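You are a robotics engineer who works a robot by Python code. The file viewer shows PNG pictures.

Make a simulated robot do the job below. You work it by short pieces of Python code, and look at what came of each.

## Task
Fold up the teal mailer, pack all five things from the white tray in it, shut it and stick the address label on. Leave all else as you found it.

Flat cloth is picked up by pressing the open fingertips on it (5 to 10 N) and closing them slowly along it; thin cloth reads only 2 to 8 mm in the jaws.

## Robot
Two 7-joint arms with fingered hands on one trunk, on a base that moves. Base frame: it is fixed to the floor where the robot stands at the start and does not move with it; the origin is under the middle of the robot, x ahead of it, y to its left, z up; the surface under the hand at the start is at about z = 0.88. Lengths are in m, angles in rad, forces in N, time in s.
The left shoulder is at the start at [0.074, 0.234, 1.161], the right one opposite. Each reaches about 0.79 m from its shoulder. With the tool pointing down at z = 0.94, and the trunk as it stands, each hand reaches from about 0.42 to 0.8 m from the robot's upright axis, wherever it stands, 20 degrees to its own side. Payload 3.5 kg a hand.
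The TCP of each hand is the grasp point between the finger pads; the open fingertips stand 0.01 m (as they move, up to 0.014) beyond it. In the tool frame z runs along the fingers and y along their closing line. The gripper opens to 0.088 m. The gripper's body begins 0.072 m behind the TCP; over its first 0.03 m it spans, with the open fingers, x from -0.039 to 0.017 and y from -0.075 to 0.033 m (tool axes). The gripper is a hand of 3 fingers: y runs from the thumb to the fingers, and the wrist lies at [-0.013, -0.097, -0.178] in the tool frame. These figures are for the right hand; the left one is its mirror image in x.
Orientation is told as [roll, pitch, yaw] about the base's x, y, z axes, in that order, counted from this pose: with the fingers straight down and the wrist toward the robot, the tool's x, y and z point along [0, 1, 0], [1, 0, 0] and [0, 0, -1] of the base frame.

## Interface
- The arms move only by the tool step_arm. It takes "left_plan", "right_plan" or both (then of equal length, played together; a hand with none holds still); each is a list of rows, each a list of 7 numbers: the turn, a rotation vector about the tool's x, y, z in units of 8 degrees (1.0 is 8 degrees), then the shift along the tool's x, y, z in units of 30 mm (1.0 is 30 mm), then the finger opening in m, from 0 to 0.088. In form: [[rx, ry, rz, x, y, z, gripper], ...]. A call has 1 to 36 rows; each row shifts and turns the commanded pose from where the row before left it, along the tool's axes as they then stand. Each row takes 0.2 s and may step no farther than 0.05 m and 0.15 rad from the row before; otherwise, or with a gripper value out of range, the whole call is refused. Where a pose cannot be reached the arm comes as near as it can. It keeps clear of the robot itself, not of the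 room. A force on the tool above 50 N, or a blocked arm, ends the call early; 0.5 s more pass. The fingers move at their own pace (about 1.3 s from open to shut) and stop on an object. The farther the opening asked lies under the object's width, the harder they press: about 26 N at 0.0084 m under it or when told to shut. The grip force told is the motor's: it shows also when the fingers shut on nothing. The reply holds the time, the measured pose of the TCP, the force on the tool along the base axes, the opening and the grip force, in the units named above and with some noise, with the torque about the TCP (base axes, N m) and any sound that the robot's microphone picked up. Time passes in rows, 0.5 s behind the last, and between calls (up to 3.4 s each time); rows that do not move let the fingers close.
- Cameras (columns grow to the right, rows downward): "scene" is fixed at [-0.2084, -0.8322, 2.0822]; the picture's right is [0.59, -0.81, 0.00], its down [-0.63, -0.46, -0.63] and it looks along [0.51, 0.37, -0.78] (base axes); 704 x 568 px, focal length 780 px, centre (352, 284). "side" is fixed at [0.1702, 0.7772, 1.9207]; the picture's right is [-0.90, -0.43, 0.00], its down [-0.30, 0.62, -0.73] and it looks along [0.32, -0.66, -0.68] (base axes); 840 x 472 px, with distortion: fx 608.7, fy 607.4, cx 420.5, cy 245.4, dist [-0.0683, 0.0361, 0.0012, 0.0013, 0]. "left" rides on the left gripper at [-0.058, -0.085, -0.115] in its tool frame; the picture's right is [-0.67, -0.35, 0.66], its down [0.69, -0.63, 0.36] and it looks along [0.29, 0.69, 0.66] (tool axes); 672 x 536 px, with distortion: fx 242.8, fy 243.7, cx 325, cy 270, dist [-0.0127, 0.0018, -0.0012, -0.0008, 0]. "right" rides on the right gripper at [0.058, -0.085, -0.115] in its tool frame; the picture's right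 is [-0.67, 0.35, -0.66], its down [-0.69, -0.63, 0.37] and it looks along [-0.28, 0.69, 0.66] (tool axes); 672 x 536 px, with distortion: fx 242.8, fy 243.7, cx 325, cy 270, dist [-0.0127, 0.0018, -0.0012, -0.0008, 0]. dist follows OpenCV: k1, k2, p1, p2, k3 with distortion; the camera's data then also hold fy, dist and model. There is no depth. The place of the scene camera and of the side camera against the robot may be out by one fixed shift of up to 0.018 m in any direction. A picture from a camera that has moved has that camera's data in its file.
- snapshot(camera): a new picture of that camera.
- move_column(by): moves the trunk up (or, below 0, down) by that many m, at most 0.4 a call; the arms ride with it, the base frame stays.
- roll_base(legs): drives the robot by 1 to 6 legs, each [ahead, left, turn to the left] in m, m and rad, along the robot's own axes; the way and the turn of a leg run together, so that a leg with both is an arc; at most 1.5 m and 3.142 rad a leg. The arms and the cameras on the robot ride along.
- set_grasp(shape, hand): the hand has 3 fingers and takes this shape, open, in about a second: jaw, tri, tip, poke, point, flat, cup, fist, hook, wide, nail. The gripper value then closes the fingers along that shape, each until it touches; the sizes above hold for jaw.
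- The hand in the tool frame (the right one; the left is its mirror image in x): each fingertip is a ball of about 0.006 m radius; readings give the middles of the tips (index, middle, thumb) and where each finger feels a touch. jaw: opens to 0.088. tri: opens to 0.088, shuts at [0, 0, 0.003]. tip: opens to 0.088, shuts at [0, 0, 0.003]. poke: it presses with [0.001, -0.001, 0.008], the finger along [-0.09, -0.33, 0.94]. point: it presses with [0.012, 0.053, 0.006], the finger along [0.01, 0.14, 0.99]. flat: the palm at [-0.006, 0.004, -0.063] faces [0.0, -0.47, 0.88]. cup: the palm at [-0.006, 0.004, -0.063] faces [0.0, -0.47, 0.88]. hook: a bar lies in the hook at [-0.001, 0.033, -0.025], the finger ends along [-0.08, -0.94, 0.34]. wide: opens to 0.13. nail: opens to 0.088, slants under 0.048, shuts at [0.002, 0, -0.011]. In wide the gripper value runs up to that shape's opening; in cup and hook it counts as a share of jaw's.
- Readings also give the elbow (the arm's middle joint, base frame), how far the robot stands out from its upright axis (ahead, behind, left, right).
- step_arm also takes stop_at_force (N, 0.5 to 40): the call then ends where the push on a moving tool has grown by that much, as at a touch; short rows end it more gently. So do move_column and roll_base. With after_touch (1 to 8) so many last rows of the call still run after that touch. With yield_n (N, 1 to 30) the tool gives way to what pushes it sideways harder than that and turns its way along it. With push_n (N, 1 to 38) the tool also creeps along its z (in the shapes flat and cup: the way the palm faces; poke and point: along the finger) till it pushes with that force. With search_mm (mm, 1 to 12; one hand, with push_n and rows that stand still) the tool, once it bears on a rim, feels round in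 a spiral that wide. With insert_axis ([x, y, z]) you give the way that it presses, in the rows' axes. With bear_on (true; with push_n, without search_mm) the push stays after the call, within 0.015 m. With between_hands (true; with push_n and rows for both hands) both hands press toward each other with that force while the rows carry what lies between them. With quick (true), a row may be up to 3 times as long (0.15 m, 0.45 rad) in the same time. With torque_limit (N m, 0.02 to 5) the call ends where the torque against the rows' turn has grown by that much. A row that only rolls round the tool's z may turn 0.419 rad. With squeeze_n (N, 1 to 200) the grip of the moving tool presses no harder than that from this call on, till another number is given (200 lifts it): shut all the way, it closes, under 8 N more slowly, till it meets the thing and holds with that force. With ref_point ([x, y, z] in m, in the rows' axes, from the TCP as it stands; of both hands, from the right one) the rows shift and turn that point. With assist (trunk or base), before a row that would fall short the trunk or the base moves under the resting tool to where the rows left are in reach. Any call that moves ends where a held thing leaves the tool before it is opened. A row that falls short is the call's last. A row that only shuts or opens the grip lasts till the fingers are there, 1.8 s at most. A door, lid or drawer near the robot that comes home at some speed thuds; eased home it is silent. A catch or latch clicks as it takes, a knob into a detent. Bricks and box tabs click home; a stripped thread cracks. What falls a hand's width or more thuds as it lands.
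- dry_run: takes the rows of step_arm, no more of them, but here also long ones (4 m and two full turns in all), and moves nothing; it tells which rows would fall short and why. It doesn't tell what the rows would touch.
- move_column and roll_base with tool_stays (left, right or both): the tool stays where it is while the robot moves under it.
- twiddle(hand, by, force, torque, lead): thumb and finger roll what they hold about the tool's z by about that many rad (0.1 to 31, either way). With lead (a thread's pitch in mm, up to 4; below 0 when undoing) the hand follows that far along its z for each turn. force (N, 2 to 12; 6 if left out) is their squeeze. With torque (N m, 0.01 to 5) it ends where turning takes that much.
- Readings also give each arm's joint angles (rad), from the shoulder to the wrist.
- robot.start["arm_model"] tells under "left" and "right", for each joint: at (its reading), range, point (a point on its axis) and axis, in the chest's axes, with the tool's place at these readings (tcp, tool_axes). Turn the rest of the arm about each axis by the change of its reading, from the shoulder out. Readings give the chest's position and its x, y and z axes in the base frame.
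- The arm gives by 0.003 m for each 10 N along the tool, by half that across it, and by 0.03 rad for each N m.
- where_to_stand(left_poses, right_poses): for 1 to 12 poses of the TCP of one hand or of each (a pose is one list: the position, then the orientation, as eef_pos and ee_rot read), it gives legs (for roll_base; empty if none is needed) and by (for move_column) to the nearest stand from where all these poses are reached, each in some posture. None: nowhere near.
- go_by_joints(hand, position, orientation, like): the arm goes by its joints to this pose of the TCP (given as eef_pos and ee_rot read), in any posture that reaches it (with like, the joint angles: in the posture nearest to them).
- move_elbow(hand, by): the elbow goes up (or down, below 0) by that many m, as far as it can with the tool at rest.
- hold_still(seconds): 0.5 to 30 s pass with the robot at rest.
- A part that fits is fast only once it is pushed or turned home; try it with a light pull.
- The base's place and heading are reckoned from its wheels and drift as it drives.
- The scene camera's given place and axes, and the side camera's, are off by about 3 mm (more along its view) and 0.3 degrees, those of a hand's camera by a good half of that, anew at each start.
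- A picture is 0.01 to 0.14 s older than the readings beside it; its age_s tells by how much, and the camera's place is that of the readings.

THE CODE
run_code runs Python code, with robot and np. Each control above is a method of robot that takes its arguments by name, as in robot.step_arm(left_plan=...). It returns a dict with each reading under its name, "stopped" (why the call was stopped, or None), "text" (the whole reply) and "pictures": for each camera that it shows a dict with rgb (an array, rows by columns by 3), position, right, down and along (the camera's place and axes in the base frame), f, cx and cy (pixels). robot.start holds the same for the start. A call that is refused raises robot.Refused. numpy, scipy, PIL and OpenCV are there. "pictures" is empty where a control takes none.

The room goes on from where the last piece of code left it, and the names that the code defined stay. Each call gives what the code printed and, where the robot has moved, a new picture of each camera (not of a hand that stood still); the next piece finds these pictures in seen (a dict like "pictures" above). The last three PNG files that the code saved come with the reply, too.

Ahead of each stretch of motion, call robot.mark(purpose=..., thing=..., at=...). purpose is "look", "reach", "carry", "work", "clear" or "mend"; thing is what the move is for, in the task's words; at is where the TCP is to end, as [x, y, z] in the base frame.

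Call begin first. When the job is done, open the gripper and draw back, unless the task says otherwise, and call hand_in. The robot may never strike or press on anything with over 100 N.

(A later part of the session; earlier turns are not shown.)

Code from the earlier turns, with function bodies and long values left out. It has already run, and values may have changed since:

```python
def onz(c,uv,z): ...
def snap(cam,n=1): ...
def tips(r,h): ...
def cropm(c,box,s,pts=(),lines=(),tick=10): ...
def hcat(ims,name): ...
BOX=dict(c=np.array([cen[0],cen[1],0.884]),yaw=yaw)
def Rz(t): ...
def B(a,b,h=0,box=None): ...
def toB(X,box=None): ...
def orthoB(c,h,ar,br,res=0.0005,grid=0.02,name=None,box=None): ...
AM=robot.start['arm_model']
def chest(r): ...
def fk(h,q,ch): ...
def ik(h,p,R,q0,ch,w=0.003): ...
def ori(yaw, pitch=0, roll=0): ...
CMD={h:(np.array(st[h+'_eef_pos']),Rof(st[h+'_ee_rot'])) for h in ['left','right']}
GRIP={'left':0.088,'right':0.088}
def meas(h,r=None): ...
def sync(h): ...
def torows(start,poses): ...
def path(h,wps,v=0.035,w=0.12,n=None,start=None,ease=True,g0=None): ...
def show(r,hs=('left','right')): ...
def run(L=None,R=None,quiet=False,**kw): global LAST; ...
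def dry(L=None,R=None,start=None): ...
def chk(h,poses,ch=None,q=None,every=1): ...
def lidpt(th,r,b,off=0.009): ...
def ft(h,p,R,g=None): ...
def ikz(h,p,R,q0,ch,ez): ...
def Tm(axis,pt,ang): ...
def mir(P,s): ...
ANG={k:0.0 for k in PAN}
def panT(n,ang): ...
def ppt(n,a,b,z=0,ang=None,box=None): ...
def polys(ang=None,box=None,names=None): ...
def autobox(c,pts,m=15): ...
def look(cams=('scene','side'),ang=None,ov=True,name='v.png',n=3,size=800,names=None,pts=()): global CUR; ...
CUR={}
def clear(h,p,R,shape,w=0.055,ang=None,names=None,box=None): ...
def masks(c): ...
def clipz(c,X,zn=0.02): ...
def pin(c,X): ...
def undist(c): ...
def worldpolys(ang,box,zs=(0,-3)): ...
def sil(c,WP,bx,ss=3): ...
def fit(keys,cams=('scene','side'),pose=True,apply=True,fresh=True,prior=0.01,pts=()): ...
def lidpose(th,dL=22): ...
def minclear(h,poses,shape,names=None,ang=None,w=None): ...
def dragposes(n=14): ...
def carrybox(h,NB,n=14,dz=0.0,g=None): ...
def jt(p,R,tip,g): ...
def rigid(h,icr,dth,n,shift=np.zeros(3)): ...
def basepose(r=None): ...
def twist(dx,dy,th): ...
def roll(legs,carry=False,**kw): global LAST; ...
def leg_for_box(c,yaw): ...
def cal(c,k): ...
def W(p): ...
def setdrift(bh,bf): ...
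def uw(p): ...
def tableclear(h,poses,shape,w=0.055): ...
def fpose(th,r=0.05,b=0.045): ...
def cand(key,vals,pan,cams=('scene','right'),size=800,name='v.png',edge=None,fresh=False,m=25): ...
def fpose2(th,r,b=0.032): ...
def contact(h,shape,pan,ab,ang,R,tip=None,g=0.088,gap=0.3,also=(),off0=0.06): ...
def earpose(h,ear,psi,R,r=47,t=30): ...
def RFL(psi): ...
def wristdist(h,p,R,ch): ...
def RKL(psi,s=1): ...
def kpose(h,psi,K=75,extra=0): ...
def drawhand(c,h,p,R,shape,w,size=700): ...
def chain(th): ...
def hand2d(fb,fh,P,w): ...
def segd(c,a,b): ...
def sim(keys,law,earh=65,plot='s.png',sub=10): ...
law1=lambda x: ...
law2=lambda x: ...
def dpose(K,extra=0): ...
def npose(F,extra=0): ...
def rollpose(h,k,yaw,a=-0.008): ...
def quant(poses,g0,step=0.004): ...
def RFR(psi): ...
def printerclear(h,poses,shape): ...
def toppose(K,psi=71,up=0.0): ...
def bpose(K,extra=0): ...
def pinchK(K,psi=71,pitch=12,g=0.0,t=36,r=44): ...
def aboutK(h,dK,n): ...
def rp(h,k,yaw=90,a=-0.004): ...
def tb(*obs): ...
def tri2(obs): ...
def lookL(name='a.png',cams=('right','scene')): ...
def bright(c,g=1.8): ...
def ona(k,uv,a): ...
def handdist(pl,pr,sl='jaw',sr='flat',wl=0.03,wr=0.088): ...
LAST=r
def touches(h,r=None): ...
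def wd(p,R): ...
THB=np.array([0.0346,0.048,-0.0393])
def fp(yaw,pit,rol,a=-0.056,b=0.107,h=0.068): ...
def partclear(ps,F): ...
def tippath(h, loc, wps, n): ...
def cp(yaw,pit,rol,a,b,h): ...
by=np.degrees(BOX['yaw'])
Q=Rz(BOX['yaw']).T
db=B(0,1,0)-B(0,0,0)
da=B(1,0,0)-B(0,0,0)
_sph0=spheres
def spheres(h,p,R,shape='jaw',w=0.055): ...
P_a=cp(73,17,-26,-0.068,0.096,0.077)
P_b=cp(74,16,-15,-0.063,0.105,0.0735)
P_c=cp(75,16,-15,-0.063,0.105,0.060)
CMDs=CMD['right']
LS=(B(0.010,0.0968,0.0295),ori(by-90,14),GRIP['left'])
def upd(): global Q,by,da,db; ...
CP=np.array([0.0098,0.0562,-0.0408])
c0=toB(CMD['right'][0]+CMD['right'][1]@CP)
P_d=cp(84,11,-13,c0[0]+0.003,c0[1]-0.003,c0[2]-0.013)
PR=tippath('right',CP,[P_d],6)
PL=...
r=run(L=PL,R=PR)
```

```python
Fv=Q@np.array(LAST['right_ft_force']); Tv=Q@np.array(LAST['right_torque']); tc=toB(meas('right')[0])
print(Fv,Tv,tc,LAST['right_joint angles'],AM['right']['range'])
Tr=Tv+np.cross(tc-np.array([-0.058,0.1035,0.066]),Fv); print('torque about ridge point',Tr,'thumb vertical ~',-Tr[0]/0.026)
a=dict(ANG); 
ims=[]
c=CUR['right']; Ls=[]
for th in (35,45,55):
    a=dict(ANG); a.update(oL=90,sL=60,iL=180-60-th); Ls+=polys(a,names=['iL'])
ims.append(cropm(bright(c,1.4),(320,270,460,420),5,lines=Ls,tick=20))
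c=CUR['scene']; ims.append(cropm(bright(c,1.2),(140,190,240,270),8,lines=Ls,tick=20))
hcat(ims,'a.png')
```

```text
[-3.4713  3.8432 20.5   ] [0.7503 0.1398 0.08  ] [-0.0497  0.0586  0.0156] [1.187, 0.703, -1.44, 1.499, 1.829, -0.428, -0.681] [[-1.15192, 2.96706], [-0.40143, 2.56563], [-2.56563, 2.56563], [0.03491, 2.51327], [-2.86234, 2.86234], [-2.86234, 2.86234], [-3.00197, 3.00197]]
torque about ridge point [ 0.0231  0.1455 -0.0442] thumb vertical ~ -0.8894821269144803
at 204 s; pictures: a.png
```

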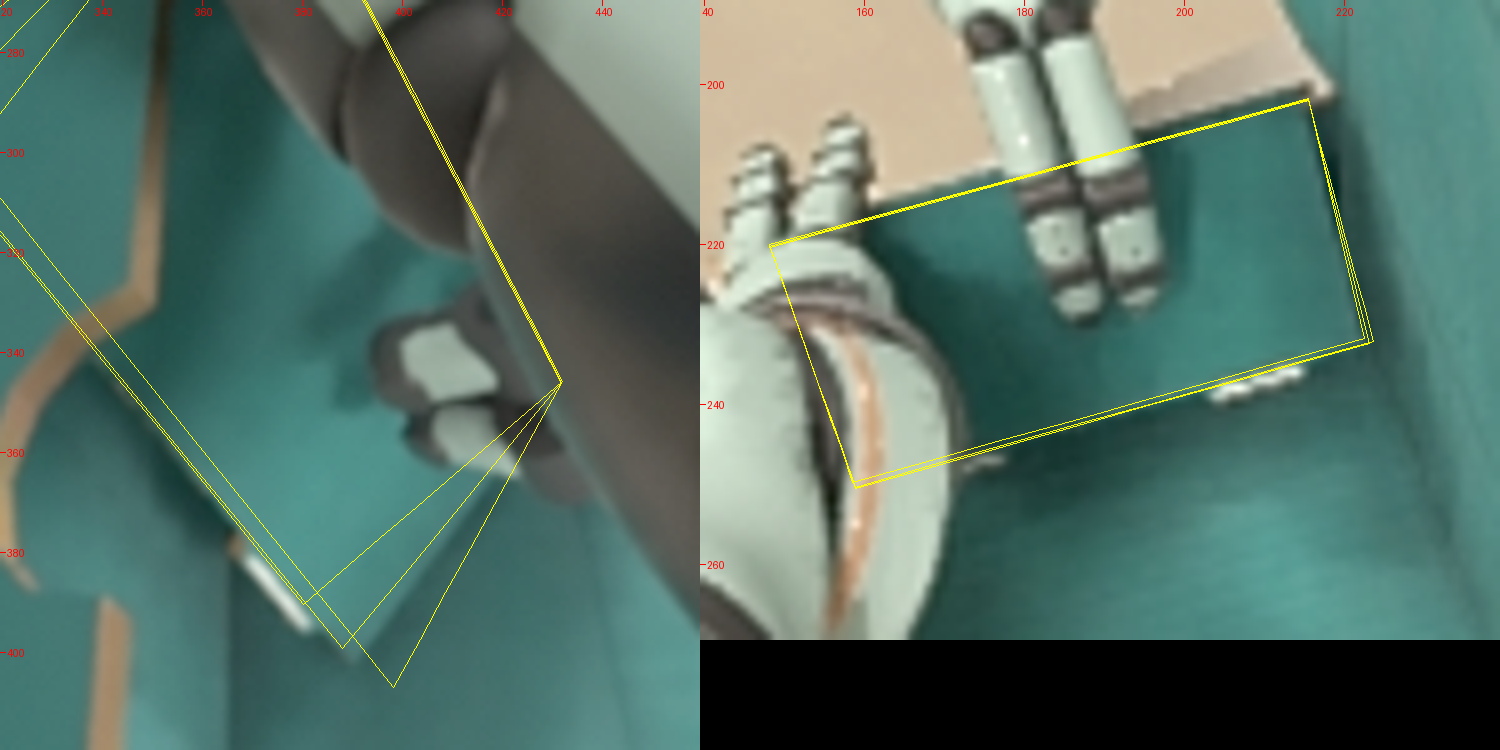

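```python
pr,Rr=CMD['right']
PR=[(pr+da*0.0007*i+np.array([0,0,-0.0008*i]),Rr,0.088) for i in (1,2,3)]
WL=[rp('left',(64,44,19,43),a=0.009),rp('left',(72,34,16,33),a=0.009),rp('left',(80,28,13,25),a=0.009)]
PL=quant(path('left',WL,v=0.006,w=0.05),GRIP['left']); print([round(p[2],3) for p in PL])
robot.mark(purpose='work',thing='teal mailer, left inner wall',at=[float(x) for x in WL[-1][0]])
r=run(L=PL+[PL[-1]],R=PR,squeeze_n=12)
print(touches('right'),touches('left'),Q@np.array(LAST['right_ft_force']),Q@np.array(LAST['left_ft_force']),toB(tips(r,'left')).round(4))
fit(['K'],cams=('scene','side','left','right'),apply=False)
cand('F',[80,85,90],['F'],cams=('right','left'),size=700,fresh=True)
```

```text
[0.047, 0.047, 0.047, 0.038, 0.032, 0.027, 0.027]
t 206.1 stopped: None
left pos [0.4708 0.0736 0.9086] box [0.0055 0.1013 0.0246] err [ 0.0001  0.0029 -0.0022] rot err 0.006 F [1.6, 1.3, 0.8] w 0.028 gf 8.9
right pos [0.404  0.0684 0.9002] box [-0.0483  0.0614  0.0162] err [-0.0004  0.0058  0.0131] rot err 0.04 F [-3.7, 7.2, 28.6] w 0.0002 gf 0.0
  | left_touch: [[-0.0052, 0.013, 0.003], [0.0096, 0.0138, 0.0031], [0.0006, -0.0094, 0.0026]]
  | right_touch: [[0.0097, 0.0521, -0.0424], -, [0.0225, 0.0299, -0.0454]]
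  | left joints allow a turn about the tool's z of: [0.349, -3.316]
  | right joints allow a turn about the tool's z of: [0.0, -3.84]
  | stops so far: 2, the hardest at 52 N
[array([-65.2, 104.3,  65.9]), None, array([-79.5,  83.4,  60.9])] [array([ 0.4, 87.9, 24.7]), array([15.2, 87.1, 24.8]), array([  6.1, 109.8,  19.9])] [-6.959   4.1354 28.6   ] [0.6652 1.9513 0.8   ] [[0.0001 0.0839 0.0272]
 [0.0145 0.0832 0.0268]
 [0.0063 0.1156 0.0202]]
box [ 0.4124 -0.0095  0.884 ] -32.0 {'K': (np.float64(84.4), np.float64(0.2))}
at 206 s; pictures: scene, left, side, v.png
```

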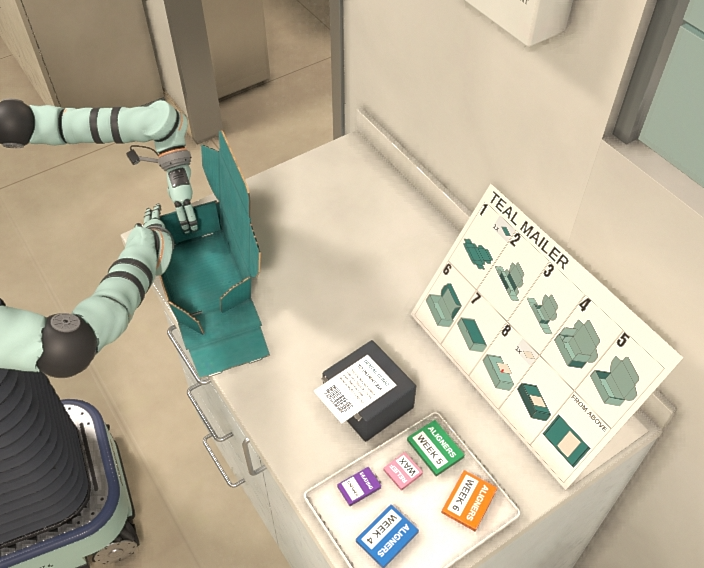

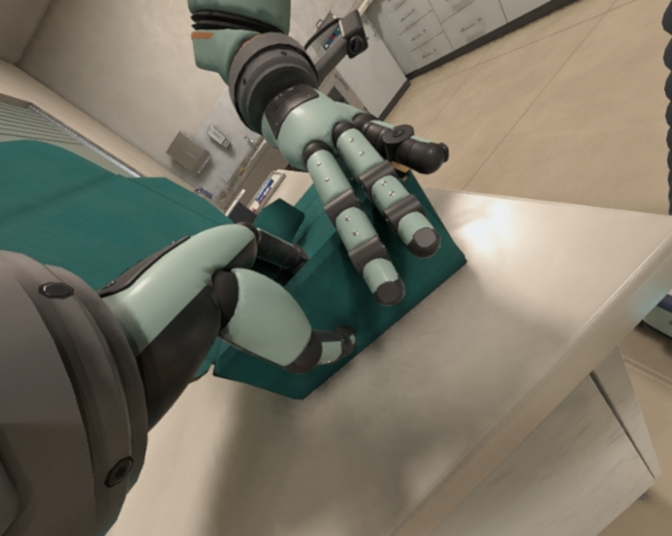

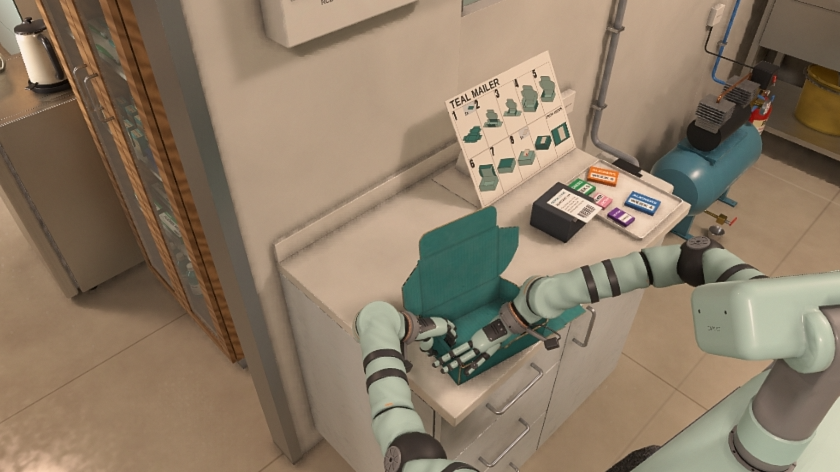

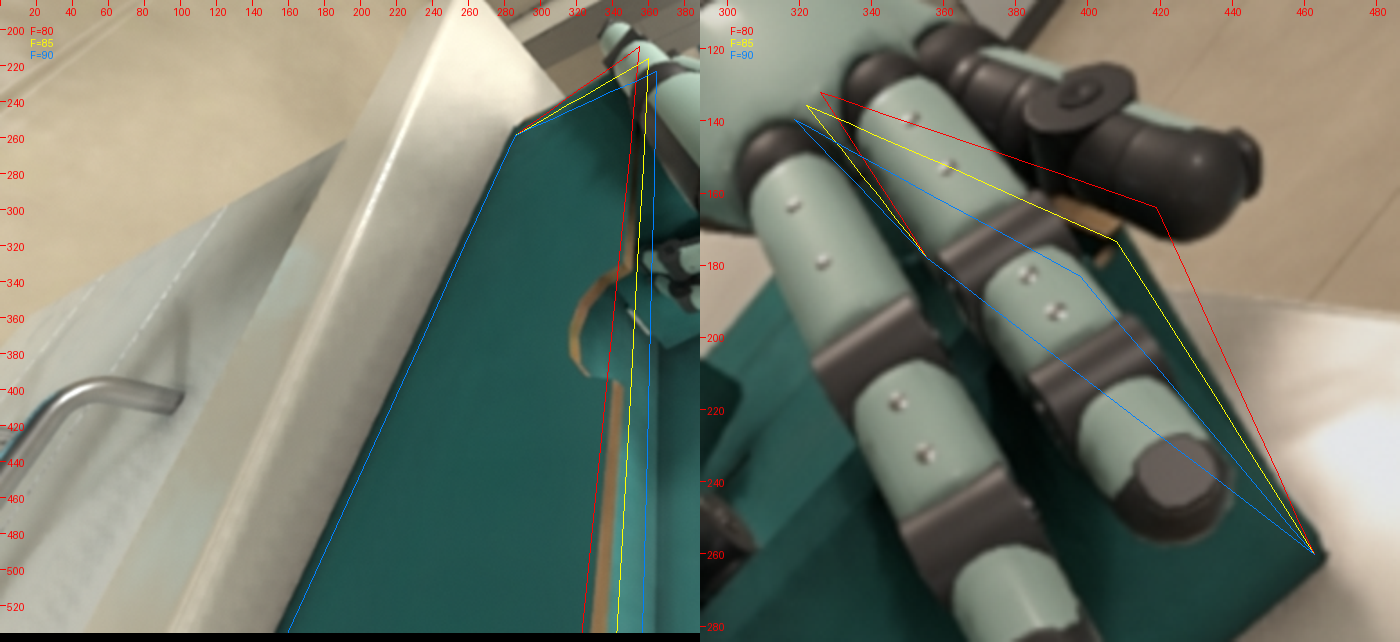

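```python
WL=[rp('left',(85,26,11,19),a=0.009),rp('left',(90,25,9,12),a=0.009)]
PL=path('left',WL,v=0.003,w=0.03,ease=False); PL=quant(PL,GRIP['left']); print([round(p[2],3) for p in PL])
PL=PL+[(PL[-1][0],PL[-1][1],0.0)]*3
r=run(L=PL,squeeze_n=22)
print(touches('right'),touches('left'),Q@np.array(LAST['right_ft_force']),Q@np.array(LAST['left_ft_force']),toB(tips(r,'left')).round(4))
fit(['K'],cams=('scene','side','left','right'),apply=False)
cand('F',[80,85,90],['F'],cams=('right','left'),size=700,fresh=True)
```

```text
[0.022, 0.017, 0.012]
t 208.2 stopped: None
left pos [0.4723 0.0761 0.9094] box [0.0055 0.1042 0.0254] err [-0.0003  0.0024 -0.0007] rot err 0.005 F [0.4, 0.3, 0.2] w 0.0145 gf 21.7
right pos [0.4044 0.0687 0.901 ] box [-0.0481  0.0618  0.017 ] err [-0.      0.0061  0.0139] rot err 0.037 F [-1.5, 7.4, 28.1] w 0.0002 gf 0.2
  | left_mean force: [-0.06, 1.79, 0.28]
  | left_touch: [[-0.0062, 0.0092, 0.0017], [0.0088, 0.0092, 0.0032], [-0.0014, -0.006, 0.0024]]
  | right_mean force: [-1.79, 6.47, 26.42]
  | right_touch: [[0.0099, 0.0514, -0.0418], -, [0.0194, 0.0211, -0.0535]]
  | left joints allow a turn about the tool's z of: [0.349, -3.142]
  | stops so far: 2, the hardest at 52 N
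[array([-64.8, 104.4,  65.9]), None, array([-78.4,  73.5,  68.3])] [array([-0.7, 94.8, 25.2]), array([14.3, 94.6, 23.7]), array([  4.1, 109.7,  22.1])] [-5.2012  5.4733 28.1   ] [0.1796 0.4666 0.2   ] [[-0.0008  0.0924  0.0251]
 [ 0.0147  0.0907  0.0247]
 [ 0.0041  0.1129  0.0227]]
box [ 0.4126 -0.0102  0.884 ] -32.18 {'K': (np.float64(84.7), np.float64(0.2))}
at 208 s; pictures: scene, left, side, v.png
```

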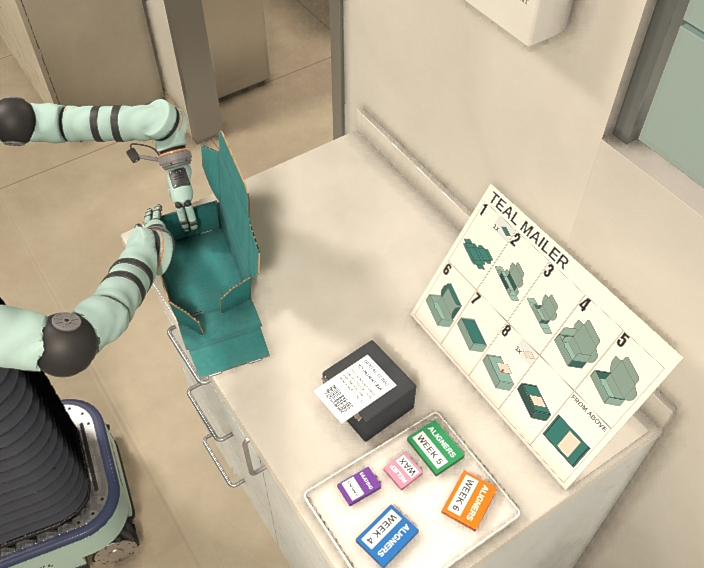

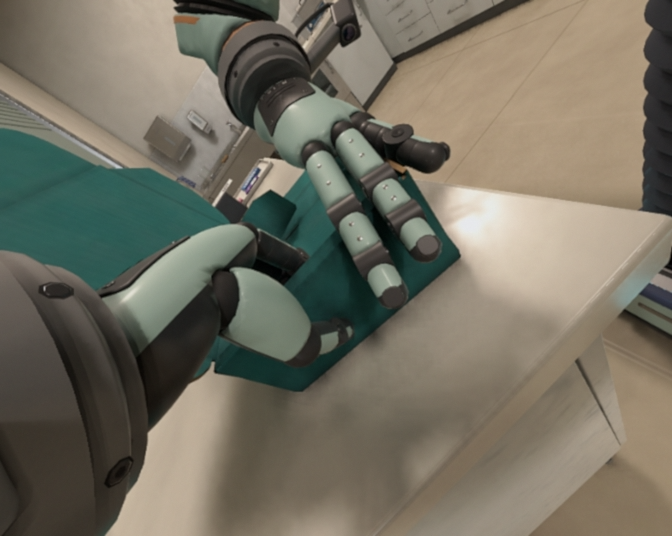

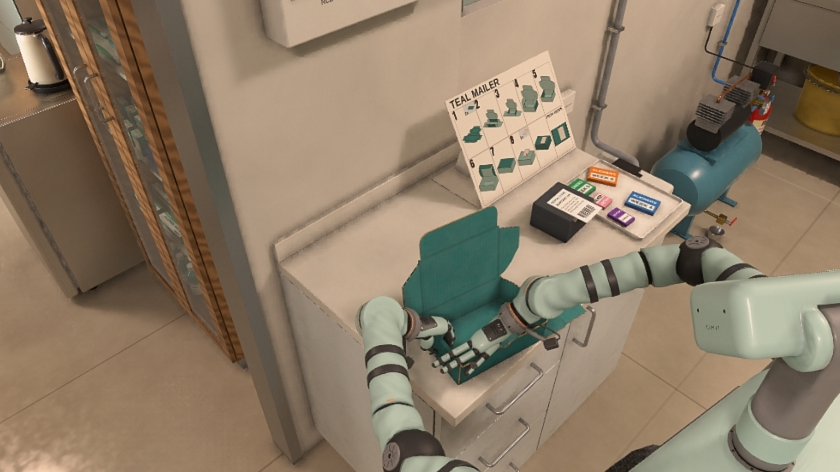

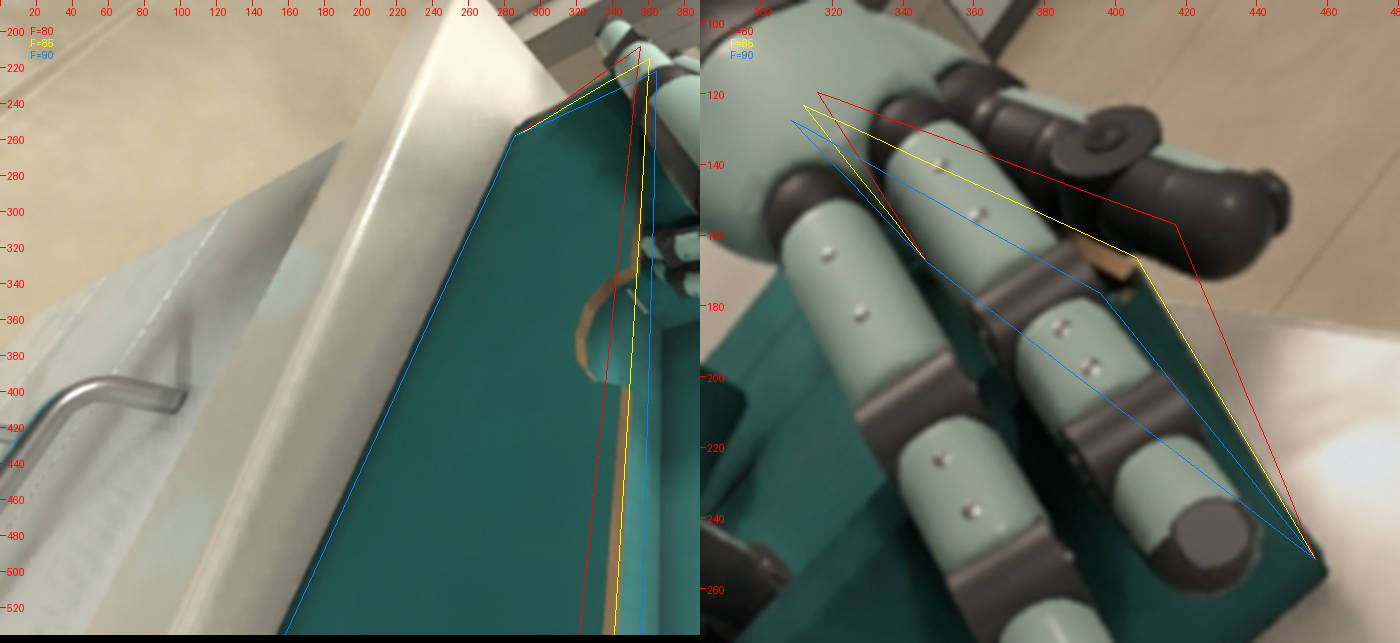

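```python
pr,Rr=CMD['right']; pl,Rl=CMD['left']
PR=[(pr+np.array([0,0,0.002*i]),Rr,0.088) for i in (0,1,2,3,3,3)]
r=run(L=[(pl,Rl,0.0)]*6,R=PR,squeeze_n=200)
print(touches('right'),touches('left'),Q@np.array(LAST['right_ft_force']),Q@np.array(LAST['left_ft_force']),toB(tips(r,'left')).round(4))
for k in ('scene','side','left','right'): CUR[k]=cal(snap(k,5),k)
hcat([cropm(bright(CUR['right']),(310,270,420,400),6,tick=20),cropm(bright(CUR['scene'],1.3),(150,190,240,260),9,tick=20)],'a.png')
```

```text
t 209.9 stopped: None
left pos [0.4724 0.0756 0.9095] box [0.0058 0.1038 0.0255] err [-0.0002  0.0019 -0.0006] rot err 0.008 F [1.4, -1.2, -0.3] w 0.0116 gf 26.1
right pos [0.405  0.0685 0.904 ] box [-0.0475  0.062   0.02  ] err [0.0006 0.0059 0.0109] rot err 0.026 F [0.8, 8.3, 23.0] w 0.0002 gf 0.0
  | left_mean force: [0.21, -0.35, 0.16]
  | left_touch: [[-0.007, 0.0084, 0.0018], [0.01, 0.0077, 0.0032], [-0.0003, -0.0069, 0.0018]]
  | right_mean force: [0.86, 6.85, 20.64]
  | right_touch: [[0.0096, 0.0513, -0.0386], -, -]
  | left joints allow a turn about the tool's z of: [0.349, -3.142]
  | right joints allow a turn about the tool's z of: [0.0, -3.84]
  | stops so far: 2, the hardest at 52 N
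[array([-63.2, 105.6,  65.4]), None, None] [array([-1.1, 95.2, 25.1]), array([15.9, 95.7, 23.6]), array([  5.5, 110.3,  22.6])] [-3.7304  7.4575 23.    ] [ 1.8236 -0.2732 -0.3   ] [[-0.0011  0.0924  0.0239]
 [ 0.0141  0.0914  0.0244]
 [ 0.0051  0.1121  0.0225]]
at 210 s; pictures: scene, right, left, side, a.png
```

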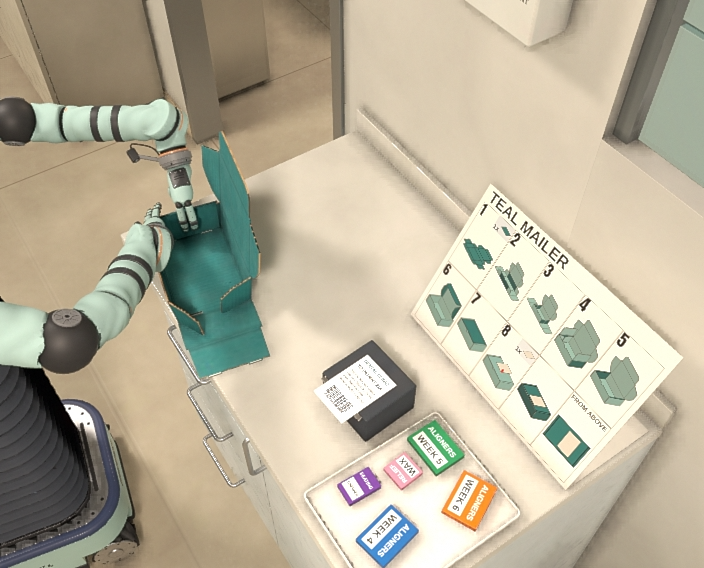

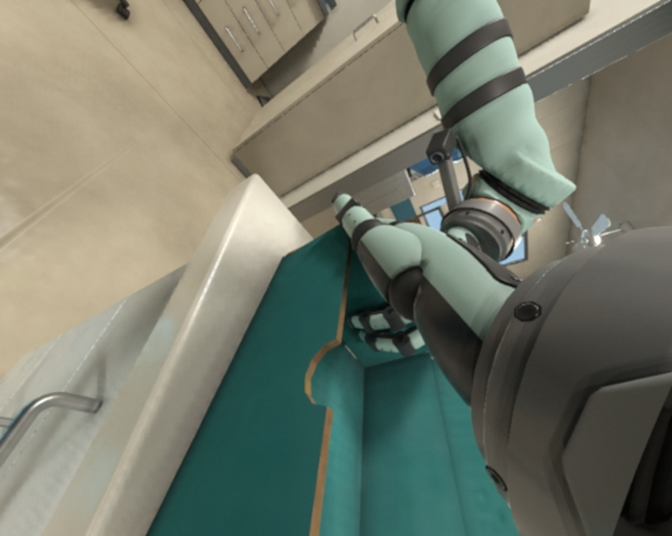

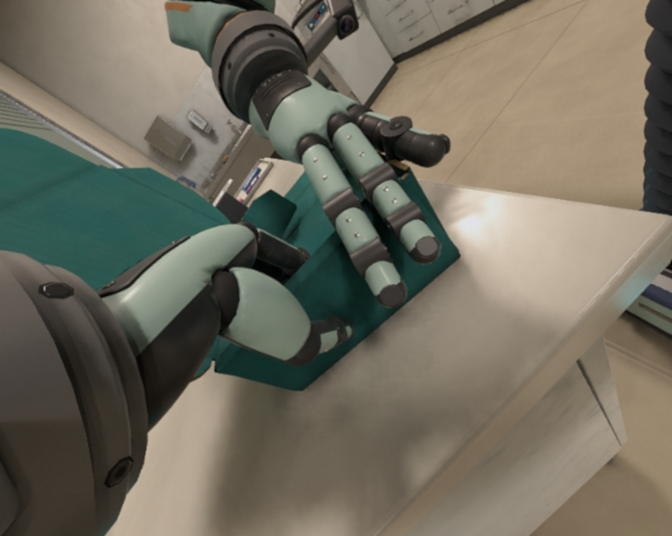

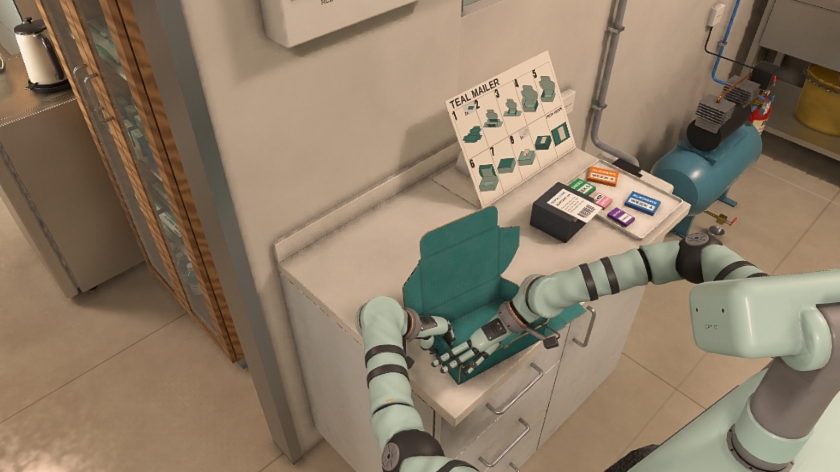

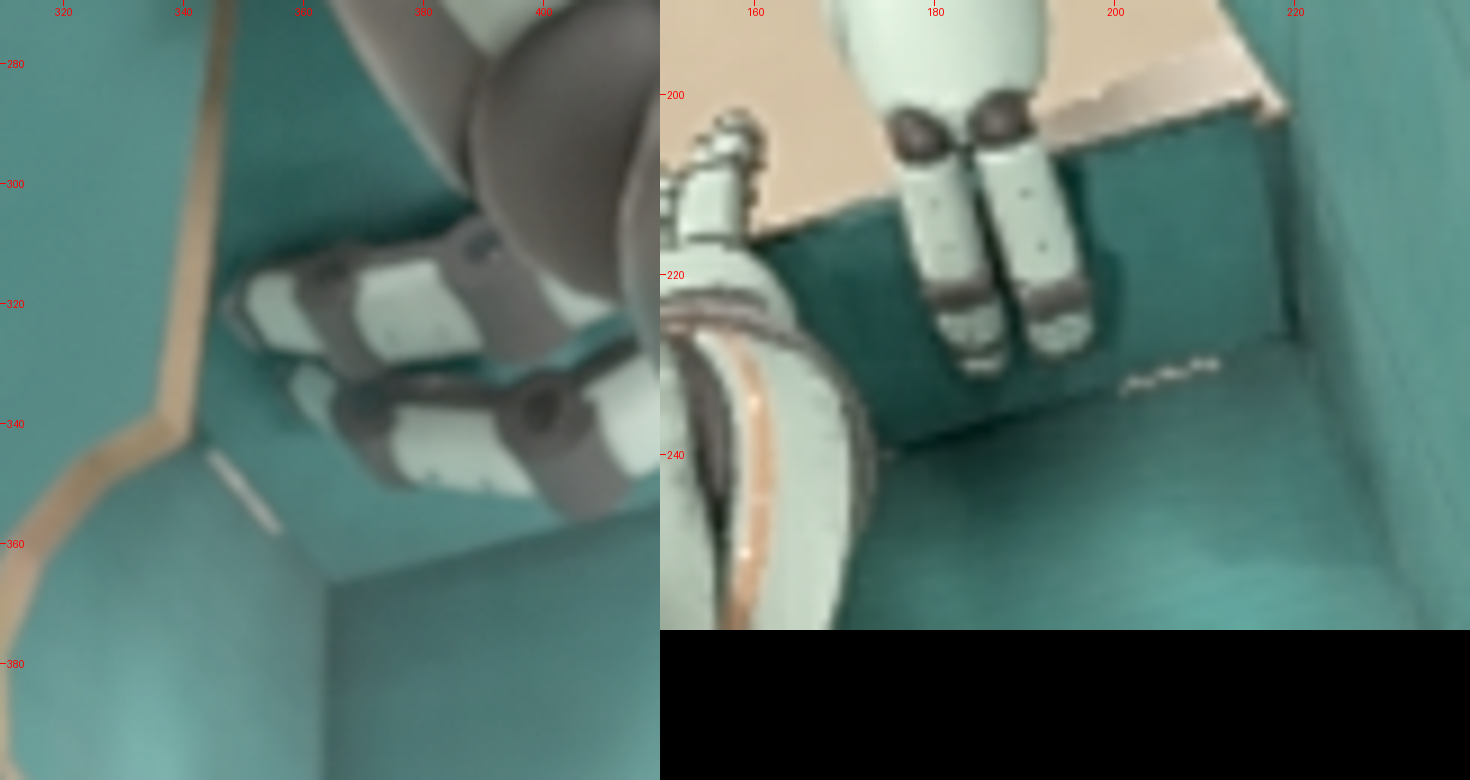

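```python
for nm,obs in dict(t1=[('right',(344.5,344.5)),('scene',(200.7,232.8))],t2=[('right',(356,358)),('scene',(211.7,229.8))],cor=[('right',(365,366.3)),('scene',(219.3,227.3))]).items():
    p,e=tri2(obs); print(nm,(toB(p)*1000).round(1),e,[(toB(onz(CUR['right'],obs[0][1],0.884+h))*1000).round(1) for h in (0,0.002)])
print('floor/back crease',[(toB(onz(CUR['right'],uv,0.884))*1000).round(1) for uv in ((363.5,370),(363,398))])
print([l for l in LAST['text'].split('\n') if 'sound' in l or 'click' in l])
# slots on the right side for comparison
c=CUR['side']; L=[np.array([B(a0,b0,0),B(a1,b0,0)]) for a0,a1 in ((-0.05,-0.025),(0.025,0.05)) for b0 in (-0.1015,)]
ims=[]
for k in ('scene','side'):
    c=CUR[k]; bx=autobox(c,L,15); ims.append(cropm(bright(c,1.3),bx,700/max(bx[2]-bx[0],bx[3]-bx[1]),lines=L,tick=10))
hcat(ims,'a.png')
```

```text
t1 [25.  92.6  1.6] [array([ 0., -0.]), array([0., 0.])] [array([27.6, 94.8,  0. ]), array([24.4, 92.1,  2. ])]
t2 [48.  92.9  1.6] [array([-0.,  0.]), array([-0.1, -0.1])] [array([51. , 95.1,  0. ]), array([47.3, 92.5,  2. ])]
cor [64.2 93.2  3.3] [array([-0.1,  0.1]), array([-0.2, -0.4])] [array([71. , 97.8,  0. ]), array([66.9, 95.1,  2. ])]
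floor/back crease [array([67.8, 92. ,  0. ]), array([68.3, 65. ,  0. ])]
[]
at 210 s; pictures: a.png
```

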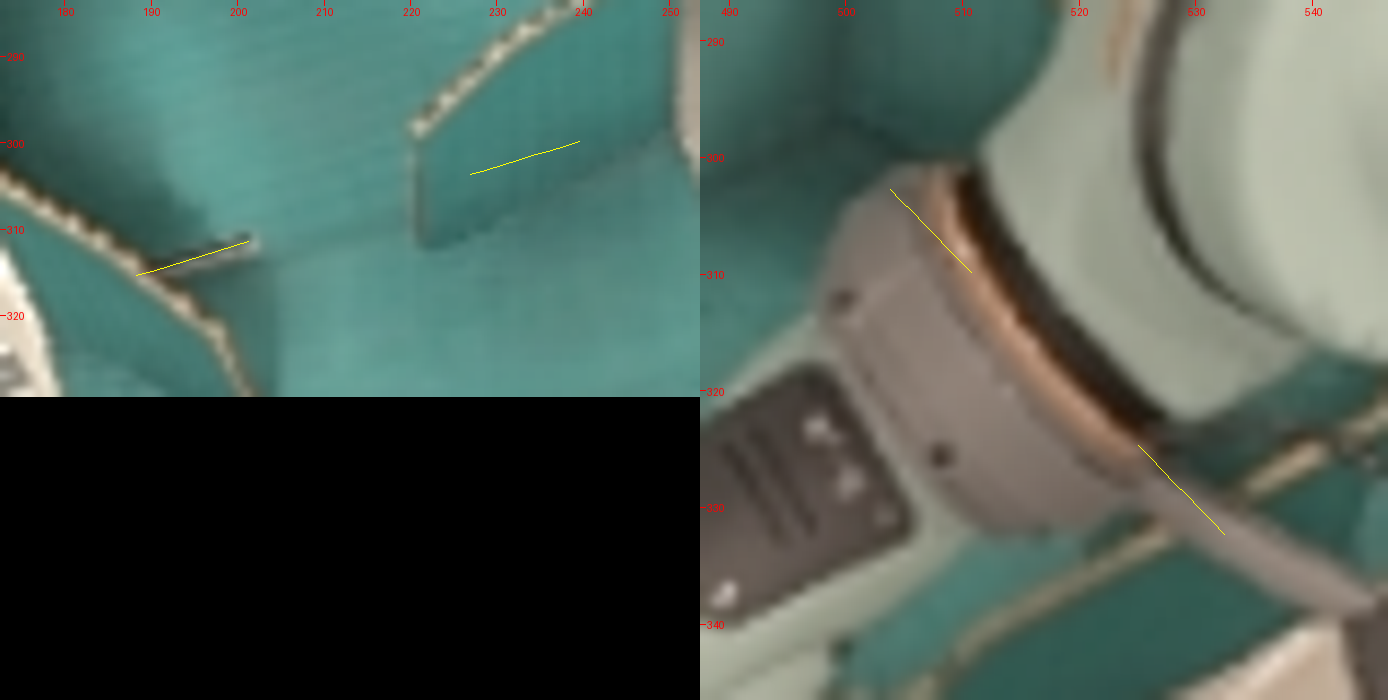

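```python
pr,Rr=CMD['right']; pl,Rl=CMD['left']
PR=[(pr+np.array([0,0,0.002*i])+db*0.0006*i,Rr,0.088) for i in (1,2,3,4,4,4)]
r=run(L=[(pl,Rl,0.0)]*6,R=PR)
print(touches('right'),touches('left'),Q@np.array(LAST['right_ft_force']),Q@np.array(LAST['left_ft_force']),toB(tips(r,'left')).round(4))
def tabview():
    for k in ('scene','right'): CUR[k]=cal(snap(k,5),k)
    L=[np.array([B(0.025,0.100,0),B(0.049,0.100,0)])]
    bx=autobox(CUR['right'],L,45)
    hcat([cropm(bright(CUR['right']),bx,7,tick=20,lines=L),cropm(bright(CUR['scene'],1.3),(150,190,240,260),9,tick=20,lines=L)],'a.png')
tabview()
```

```text
t 211.6 stopped: None
left pos [0.4729 0.0753 0.9093] box [0.0064 0.1038 0.0253] err [ 0.0003  0.0016 -0.0008] rot err 0.005 F [1.8, -2.1, 1.0] w 0.0113 gf 25.9
right pos [0.4057 0.0654 0.9015] box [-0.0453  0.0597  0.0175] err [-0.      0.0008  0.0004] rot err 0.006 F [-0.7, 1.3, 1.2] w 0.0807 gf 0.1
  | left_mean force: [0.66, -1.29, 0.81]
  | left_touch: [[-0.0075, 0.0071, 0.0022], [0.0087, 0.007, 0.0023], [-0.0012, -0.0061, 0.0026]]
  | right_mean force: [-0.61, 1.45, 2.92]
  | right_touch: [[0.0098, 0.052, -0.0407], -, -]
  | left joints allow a turn about the tool's z of: [0.349, -3.142]
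  | right joints allow a turn about the tool's z of: [0.0, -3.84]
  | stops so far: 2, the hardest at 52 N
[array([-61.5, 104.9,  63.9]), None, None] [array([-1.1, 96.5, 24.3]), array([15.1, 96.5, 24.2]), array([  5.2, 109.4,  21.8])] [-1.2836  0.7297  1.2   ] [ 2.6405 -0.8233  1.    ] [[-0.0006  0.0924  0.0237]
 [ 0.0152  0.0929  0.0254]
 [ 0.0057  0.1121  0.0223]]
at 212 s; pictures: scene, right, side, a.png
```

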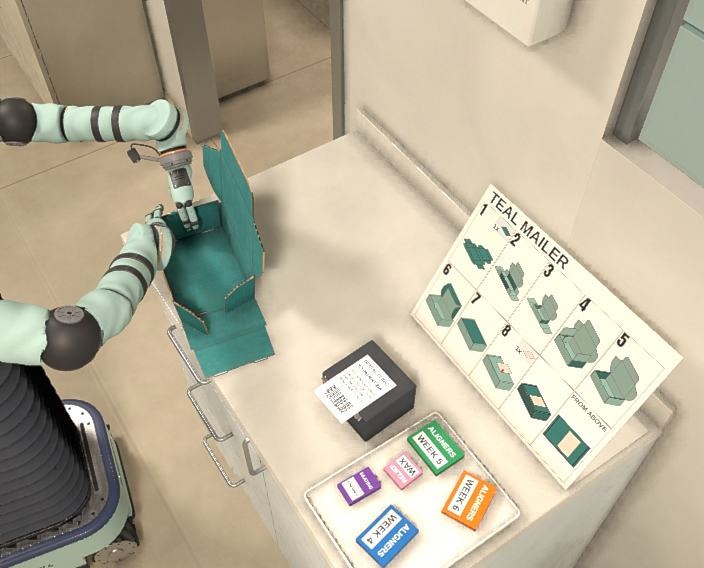

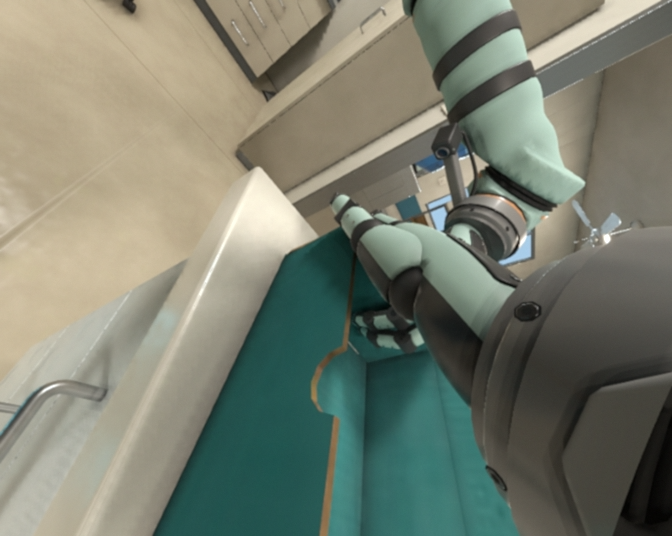

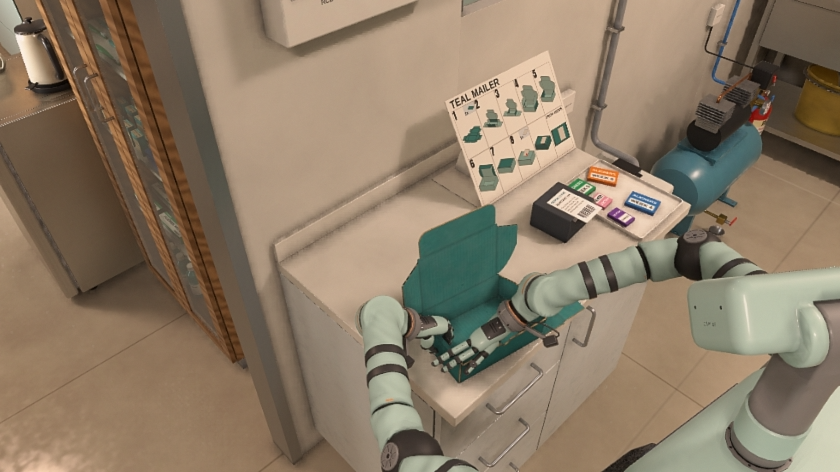

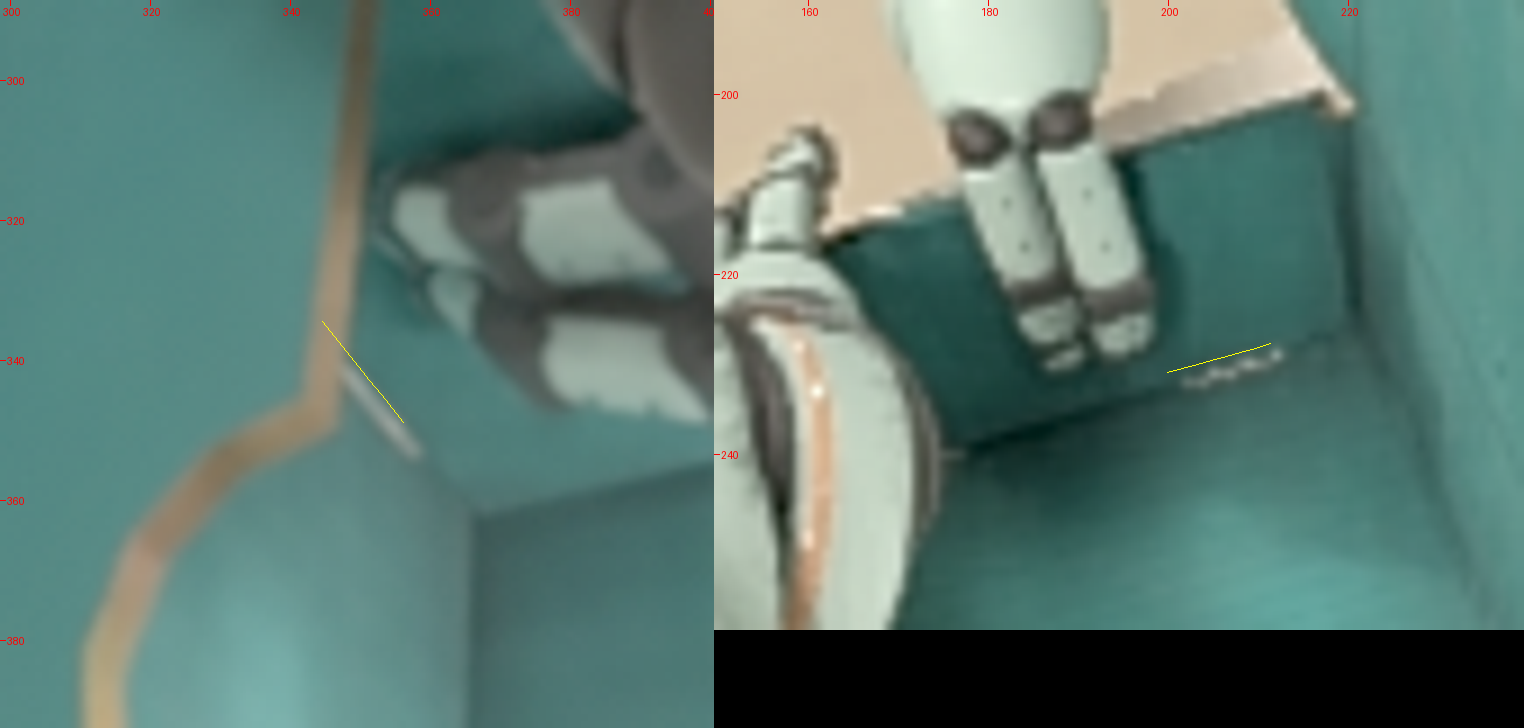

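```python
fit(['K'],cams=('scene','side','left','right')); upd()
for k in ('scene','side','left','right'): CUR[k]=cal(snap(k,6),k)
for nm,obs in dict(t2=[('right',(357.7,353.7)),('scene',(212.5,228.9))],cor=[('right',(367.3,362.3)),('scene',(220,226.5))]).items():
    p,e=tri2(obs); print(nm,(toB(p)*1000).round(1),e,[(toB(onz(CUR['right'],obs[0][1],0.884+h))*1000).round(1) for h in (0,0.002)])
print(touches('right'),touches('left'))
a=dict(ANG); a.update(oL=90,sL=70,iL=105,F=86)
hcat([cropm(bright(CUR['left']),(200,320,320,410),6.5,tick=10,lines=polys(a,names=['oL','sL'])),cropm(bright(CUR['left']),(370,150,480,270),6,tick=10,lines=polys(a,names=['oL','sL','F']))],'a.png')
hcat([cropm(bright(CUR['left']),(200,320,320,410),6.5,tick=10),cropm(bright(CUR['side']),(415,305,475,365),11,tick=10)],'b.png')
print(LAST['text'])
```

```text
box [ 0.4156 -0.0139  0.884 ] -31.08 {'K': (np.float64(84.6), np.float64(0.2))}
t2 [46.7 96.6  1.4] [array([-0.,  0.]), array([-0.1, -0.2])] [array([49.3, 98.5,  0. ]), array([45.6, 95.9,  2. ])]
cor [62.4 95.9  4.1] [array([-0.1,  0.2]), array([-0.3, -0.6])] [array([ 71.1, 101.6,   0. ]), array([67. , 98.9,  2. ])]
[array([-64.8, 108.3,  63.9]), None, None] [array([-4.6, 98.8, 24.3]), array([11.6, 98.6, 24.2]), array([  1.9, 111.7,  21.8])]
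time_s: 211.6
left_eef_pos: [0.4729, 0.0753, 0.9093]
left_ee_rot: [-0.001, -0.162, -2.131]
left_ft_force: [1.8, -2.1, 1.0]
left_mean force: [0.66, -1.29, 0.81]
left_torque: [-0.02, 0.02, 0.05]
left_grip_width: 0.0113
left_gripper_force: 25.9
left_shape: jaw
left_fingertips: [[-0.007, 0.011, 0.0034], [0.0088, 0.0108, 0.0017], [-0.0007, -0.0087, 0.0016]]
left_touch: [[-0.0075, 0.0071, 0.0022], [0.0087, 0.007, 0.0023], [-0.0012, -0.0061, 0.0026]]
left_joint angles: [1.004, 0.3, -0.508, 0.859, 1.902, -1.557, -0.801]
left_elbow: [0.3679, 0.3989, 1.0836]
right_eef_pos: [0.4057, 0.0654, 0.9015]
right_ee_rot: [-0.228, -0.187, 0.954]
right_ft_force: [-0.7, 1.3, 1.2]
right_mean force: [-0.61, 1.45, 2.92]
right_torque: [0.08, -0.06, 0.0]
right_grip_width: 0.0807
right_gripper_force: 0.1
right_shape: flat
right_fingertips: [[0.0089, 0.0767, -0.0188], [-0.0087, 0.0893, -0.0162], [0.0349, 0.0473, -0.0397]]
right_touch: [[0.0098, 0.052, -0.0407], -, -]
right_joint angles: [1.23, 0.698, -1.473, 1.501, 1.784, -0.442, -0.595]
right_elbow: [0.0621, -0.1366, 1.1665]
left joints allow a turn about the tool's z of: [0.349, -3.142]
right joints allow a turn about the tool's z of: [0.0, -3.84]
trunk travel left (down, up): [-0.307, 0.147]
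robot x, y, heading: [-0.0267, 0.3279, -0.537]
stands out: [0.635, 0.258, 0.342, 0.422]
chest position: [-0.0359, 0.3301, 1.2324]
chest axes: [[0.8586, -0.509, -0.0619], [0.51, 0.8602, 0.0002], [0.0532, -0.0317, 0.9981]]
stops so far: 2, the hardest at 52 N
at 212 s; pictures: a.png, b.png
```

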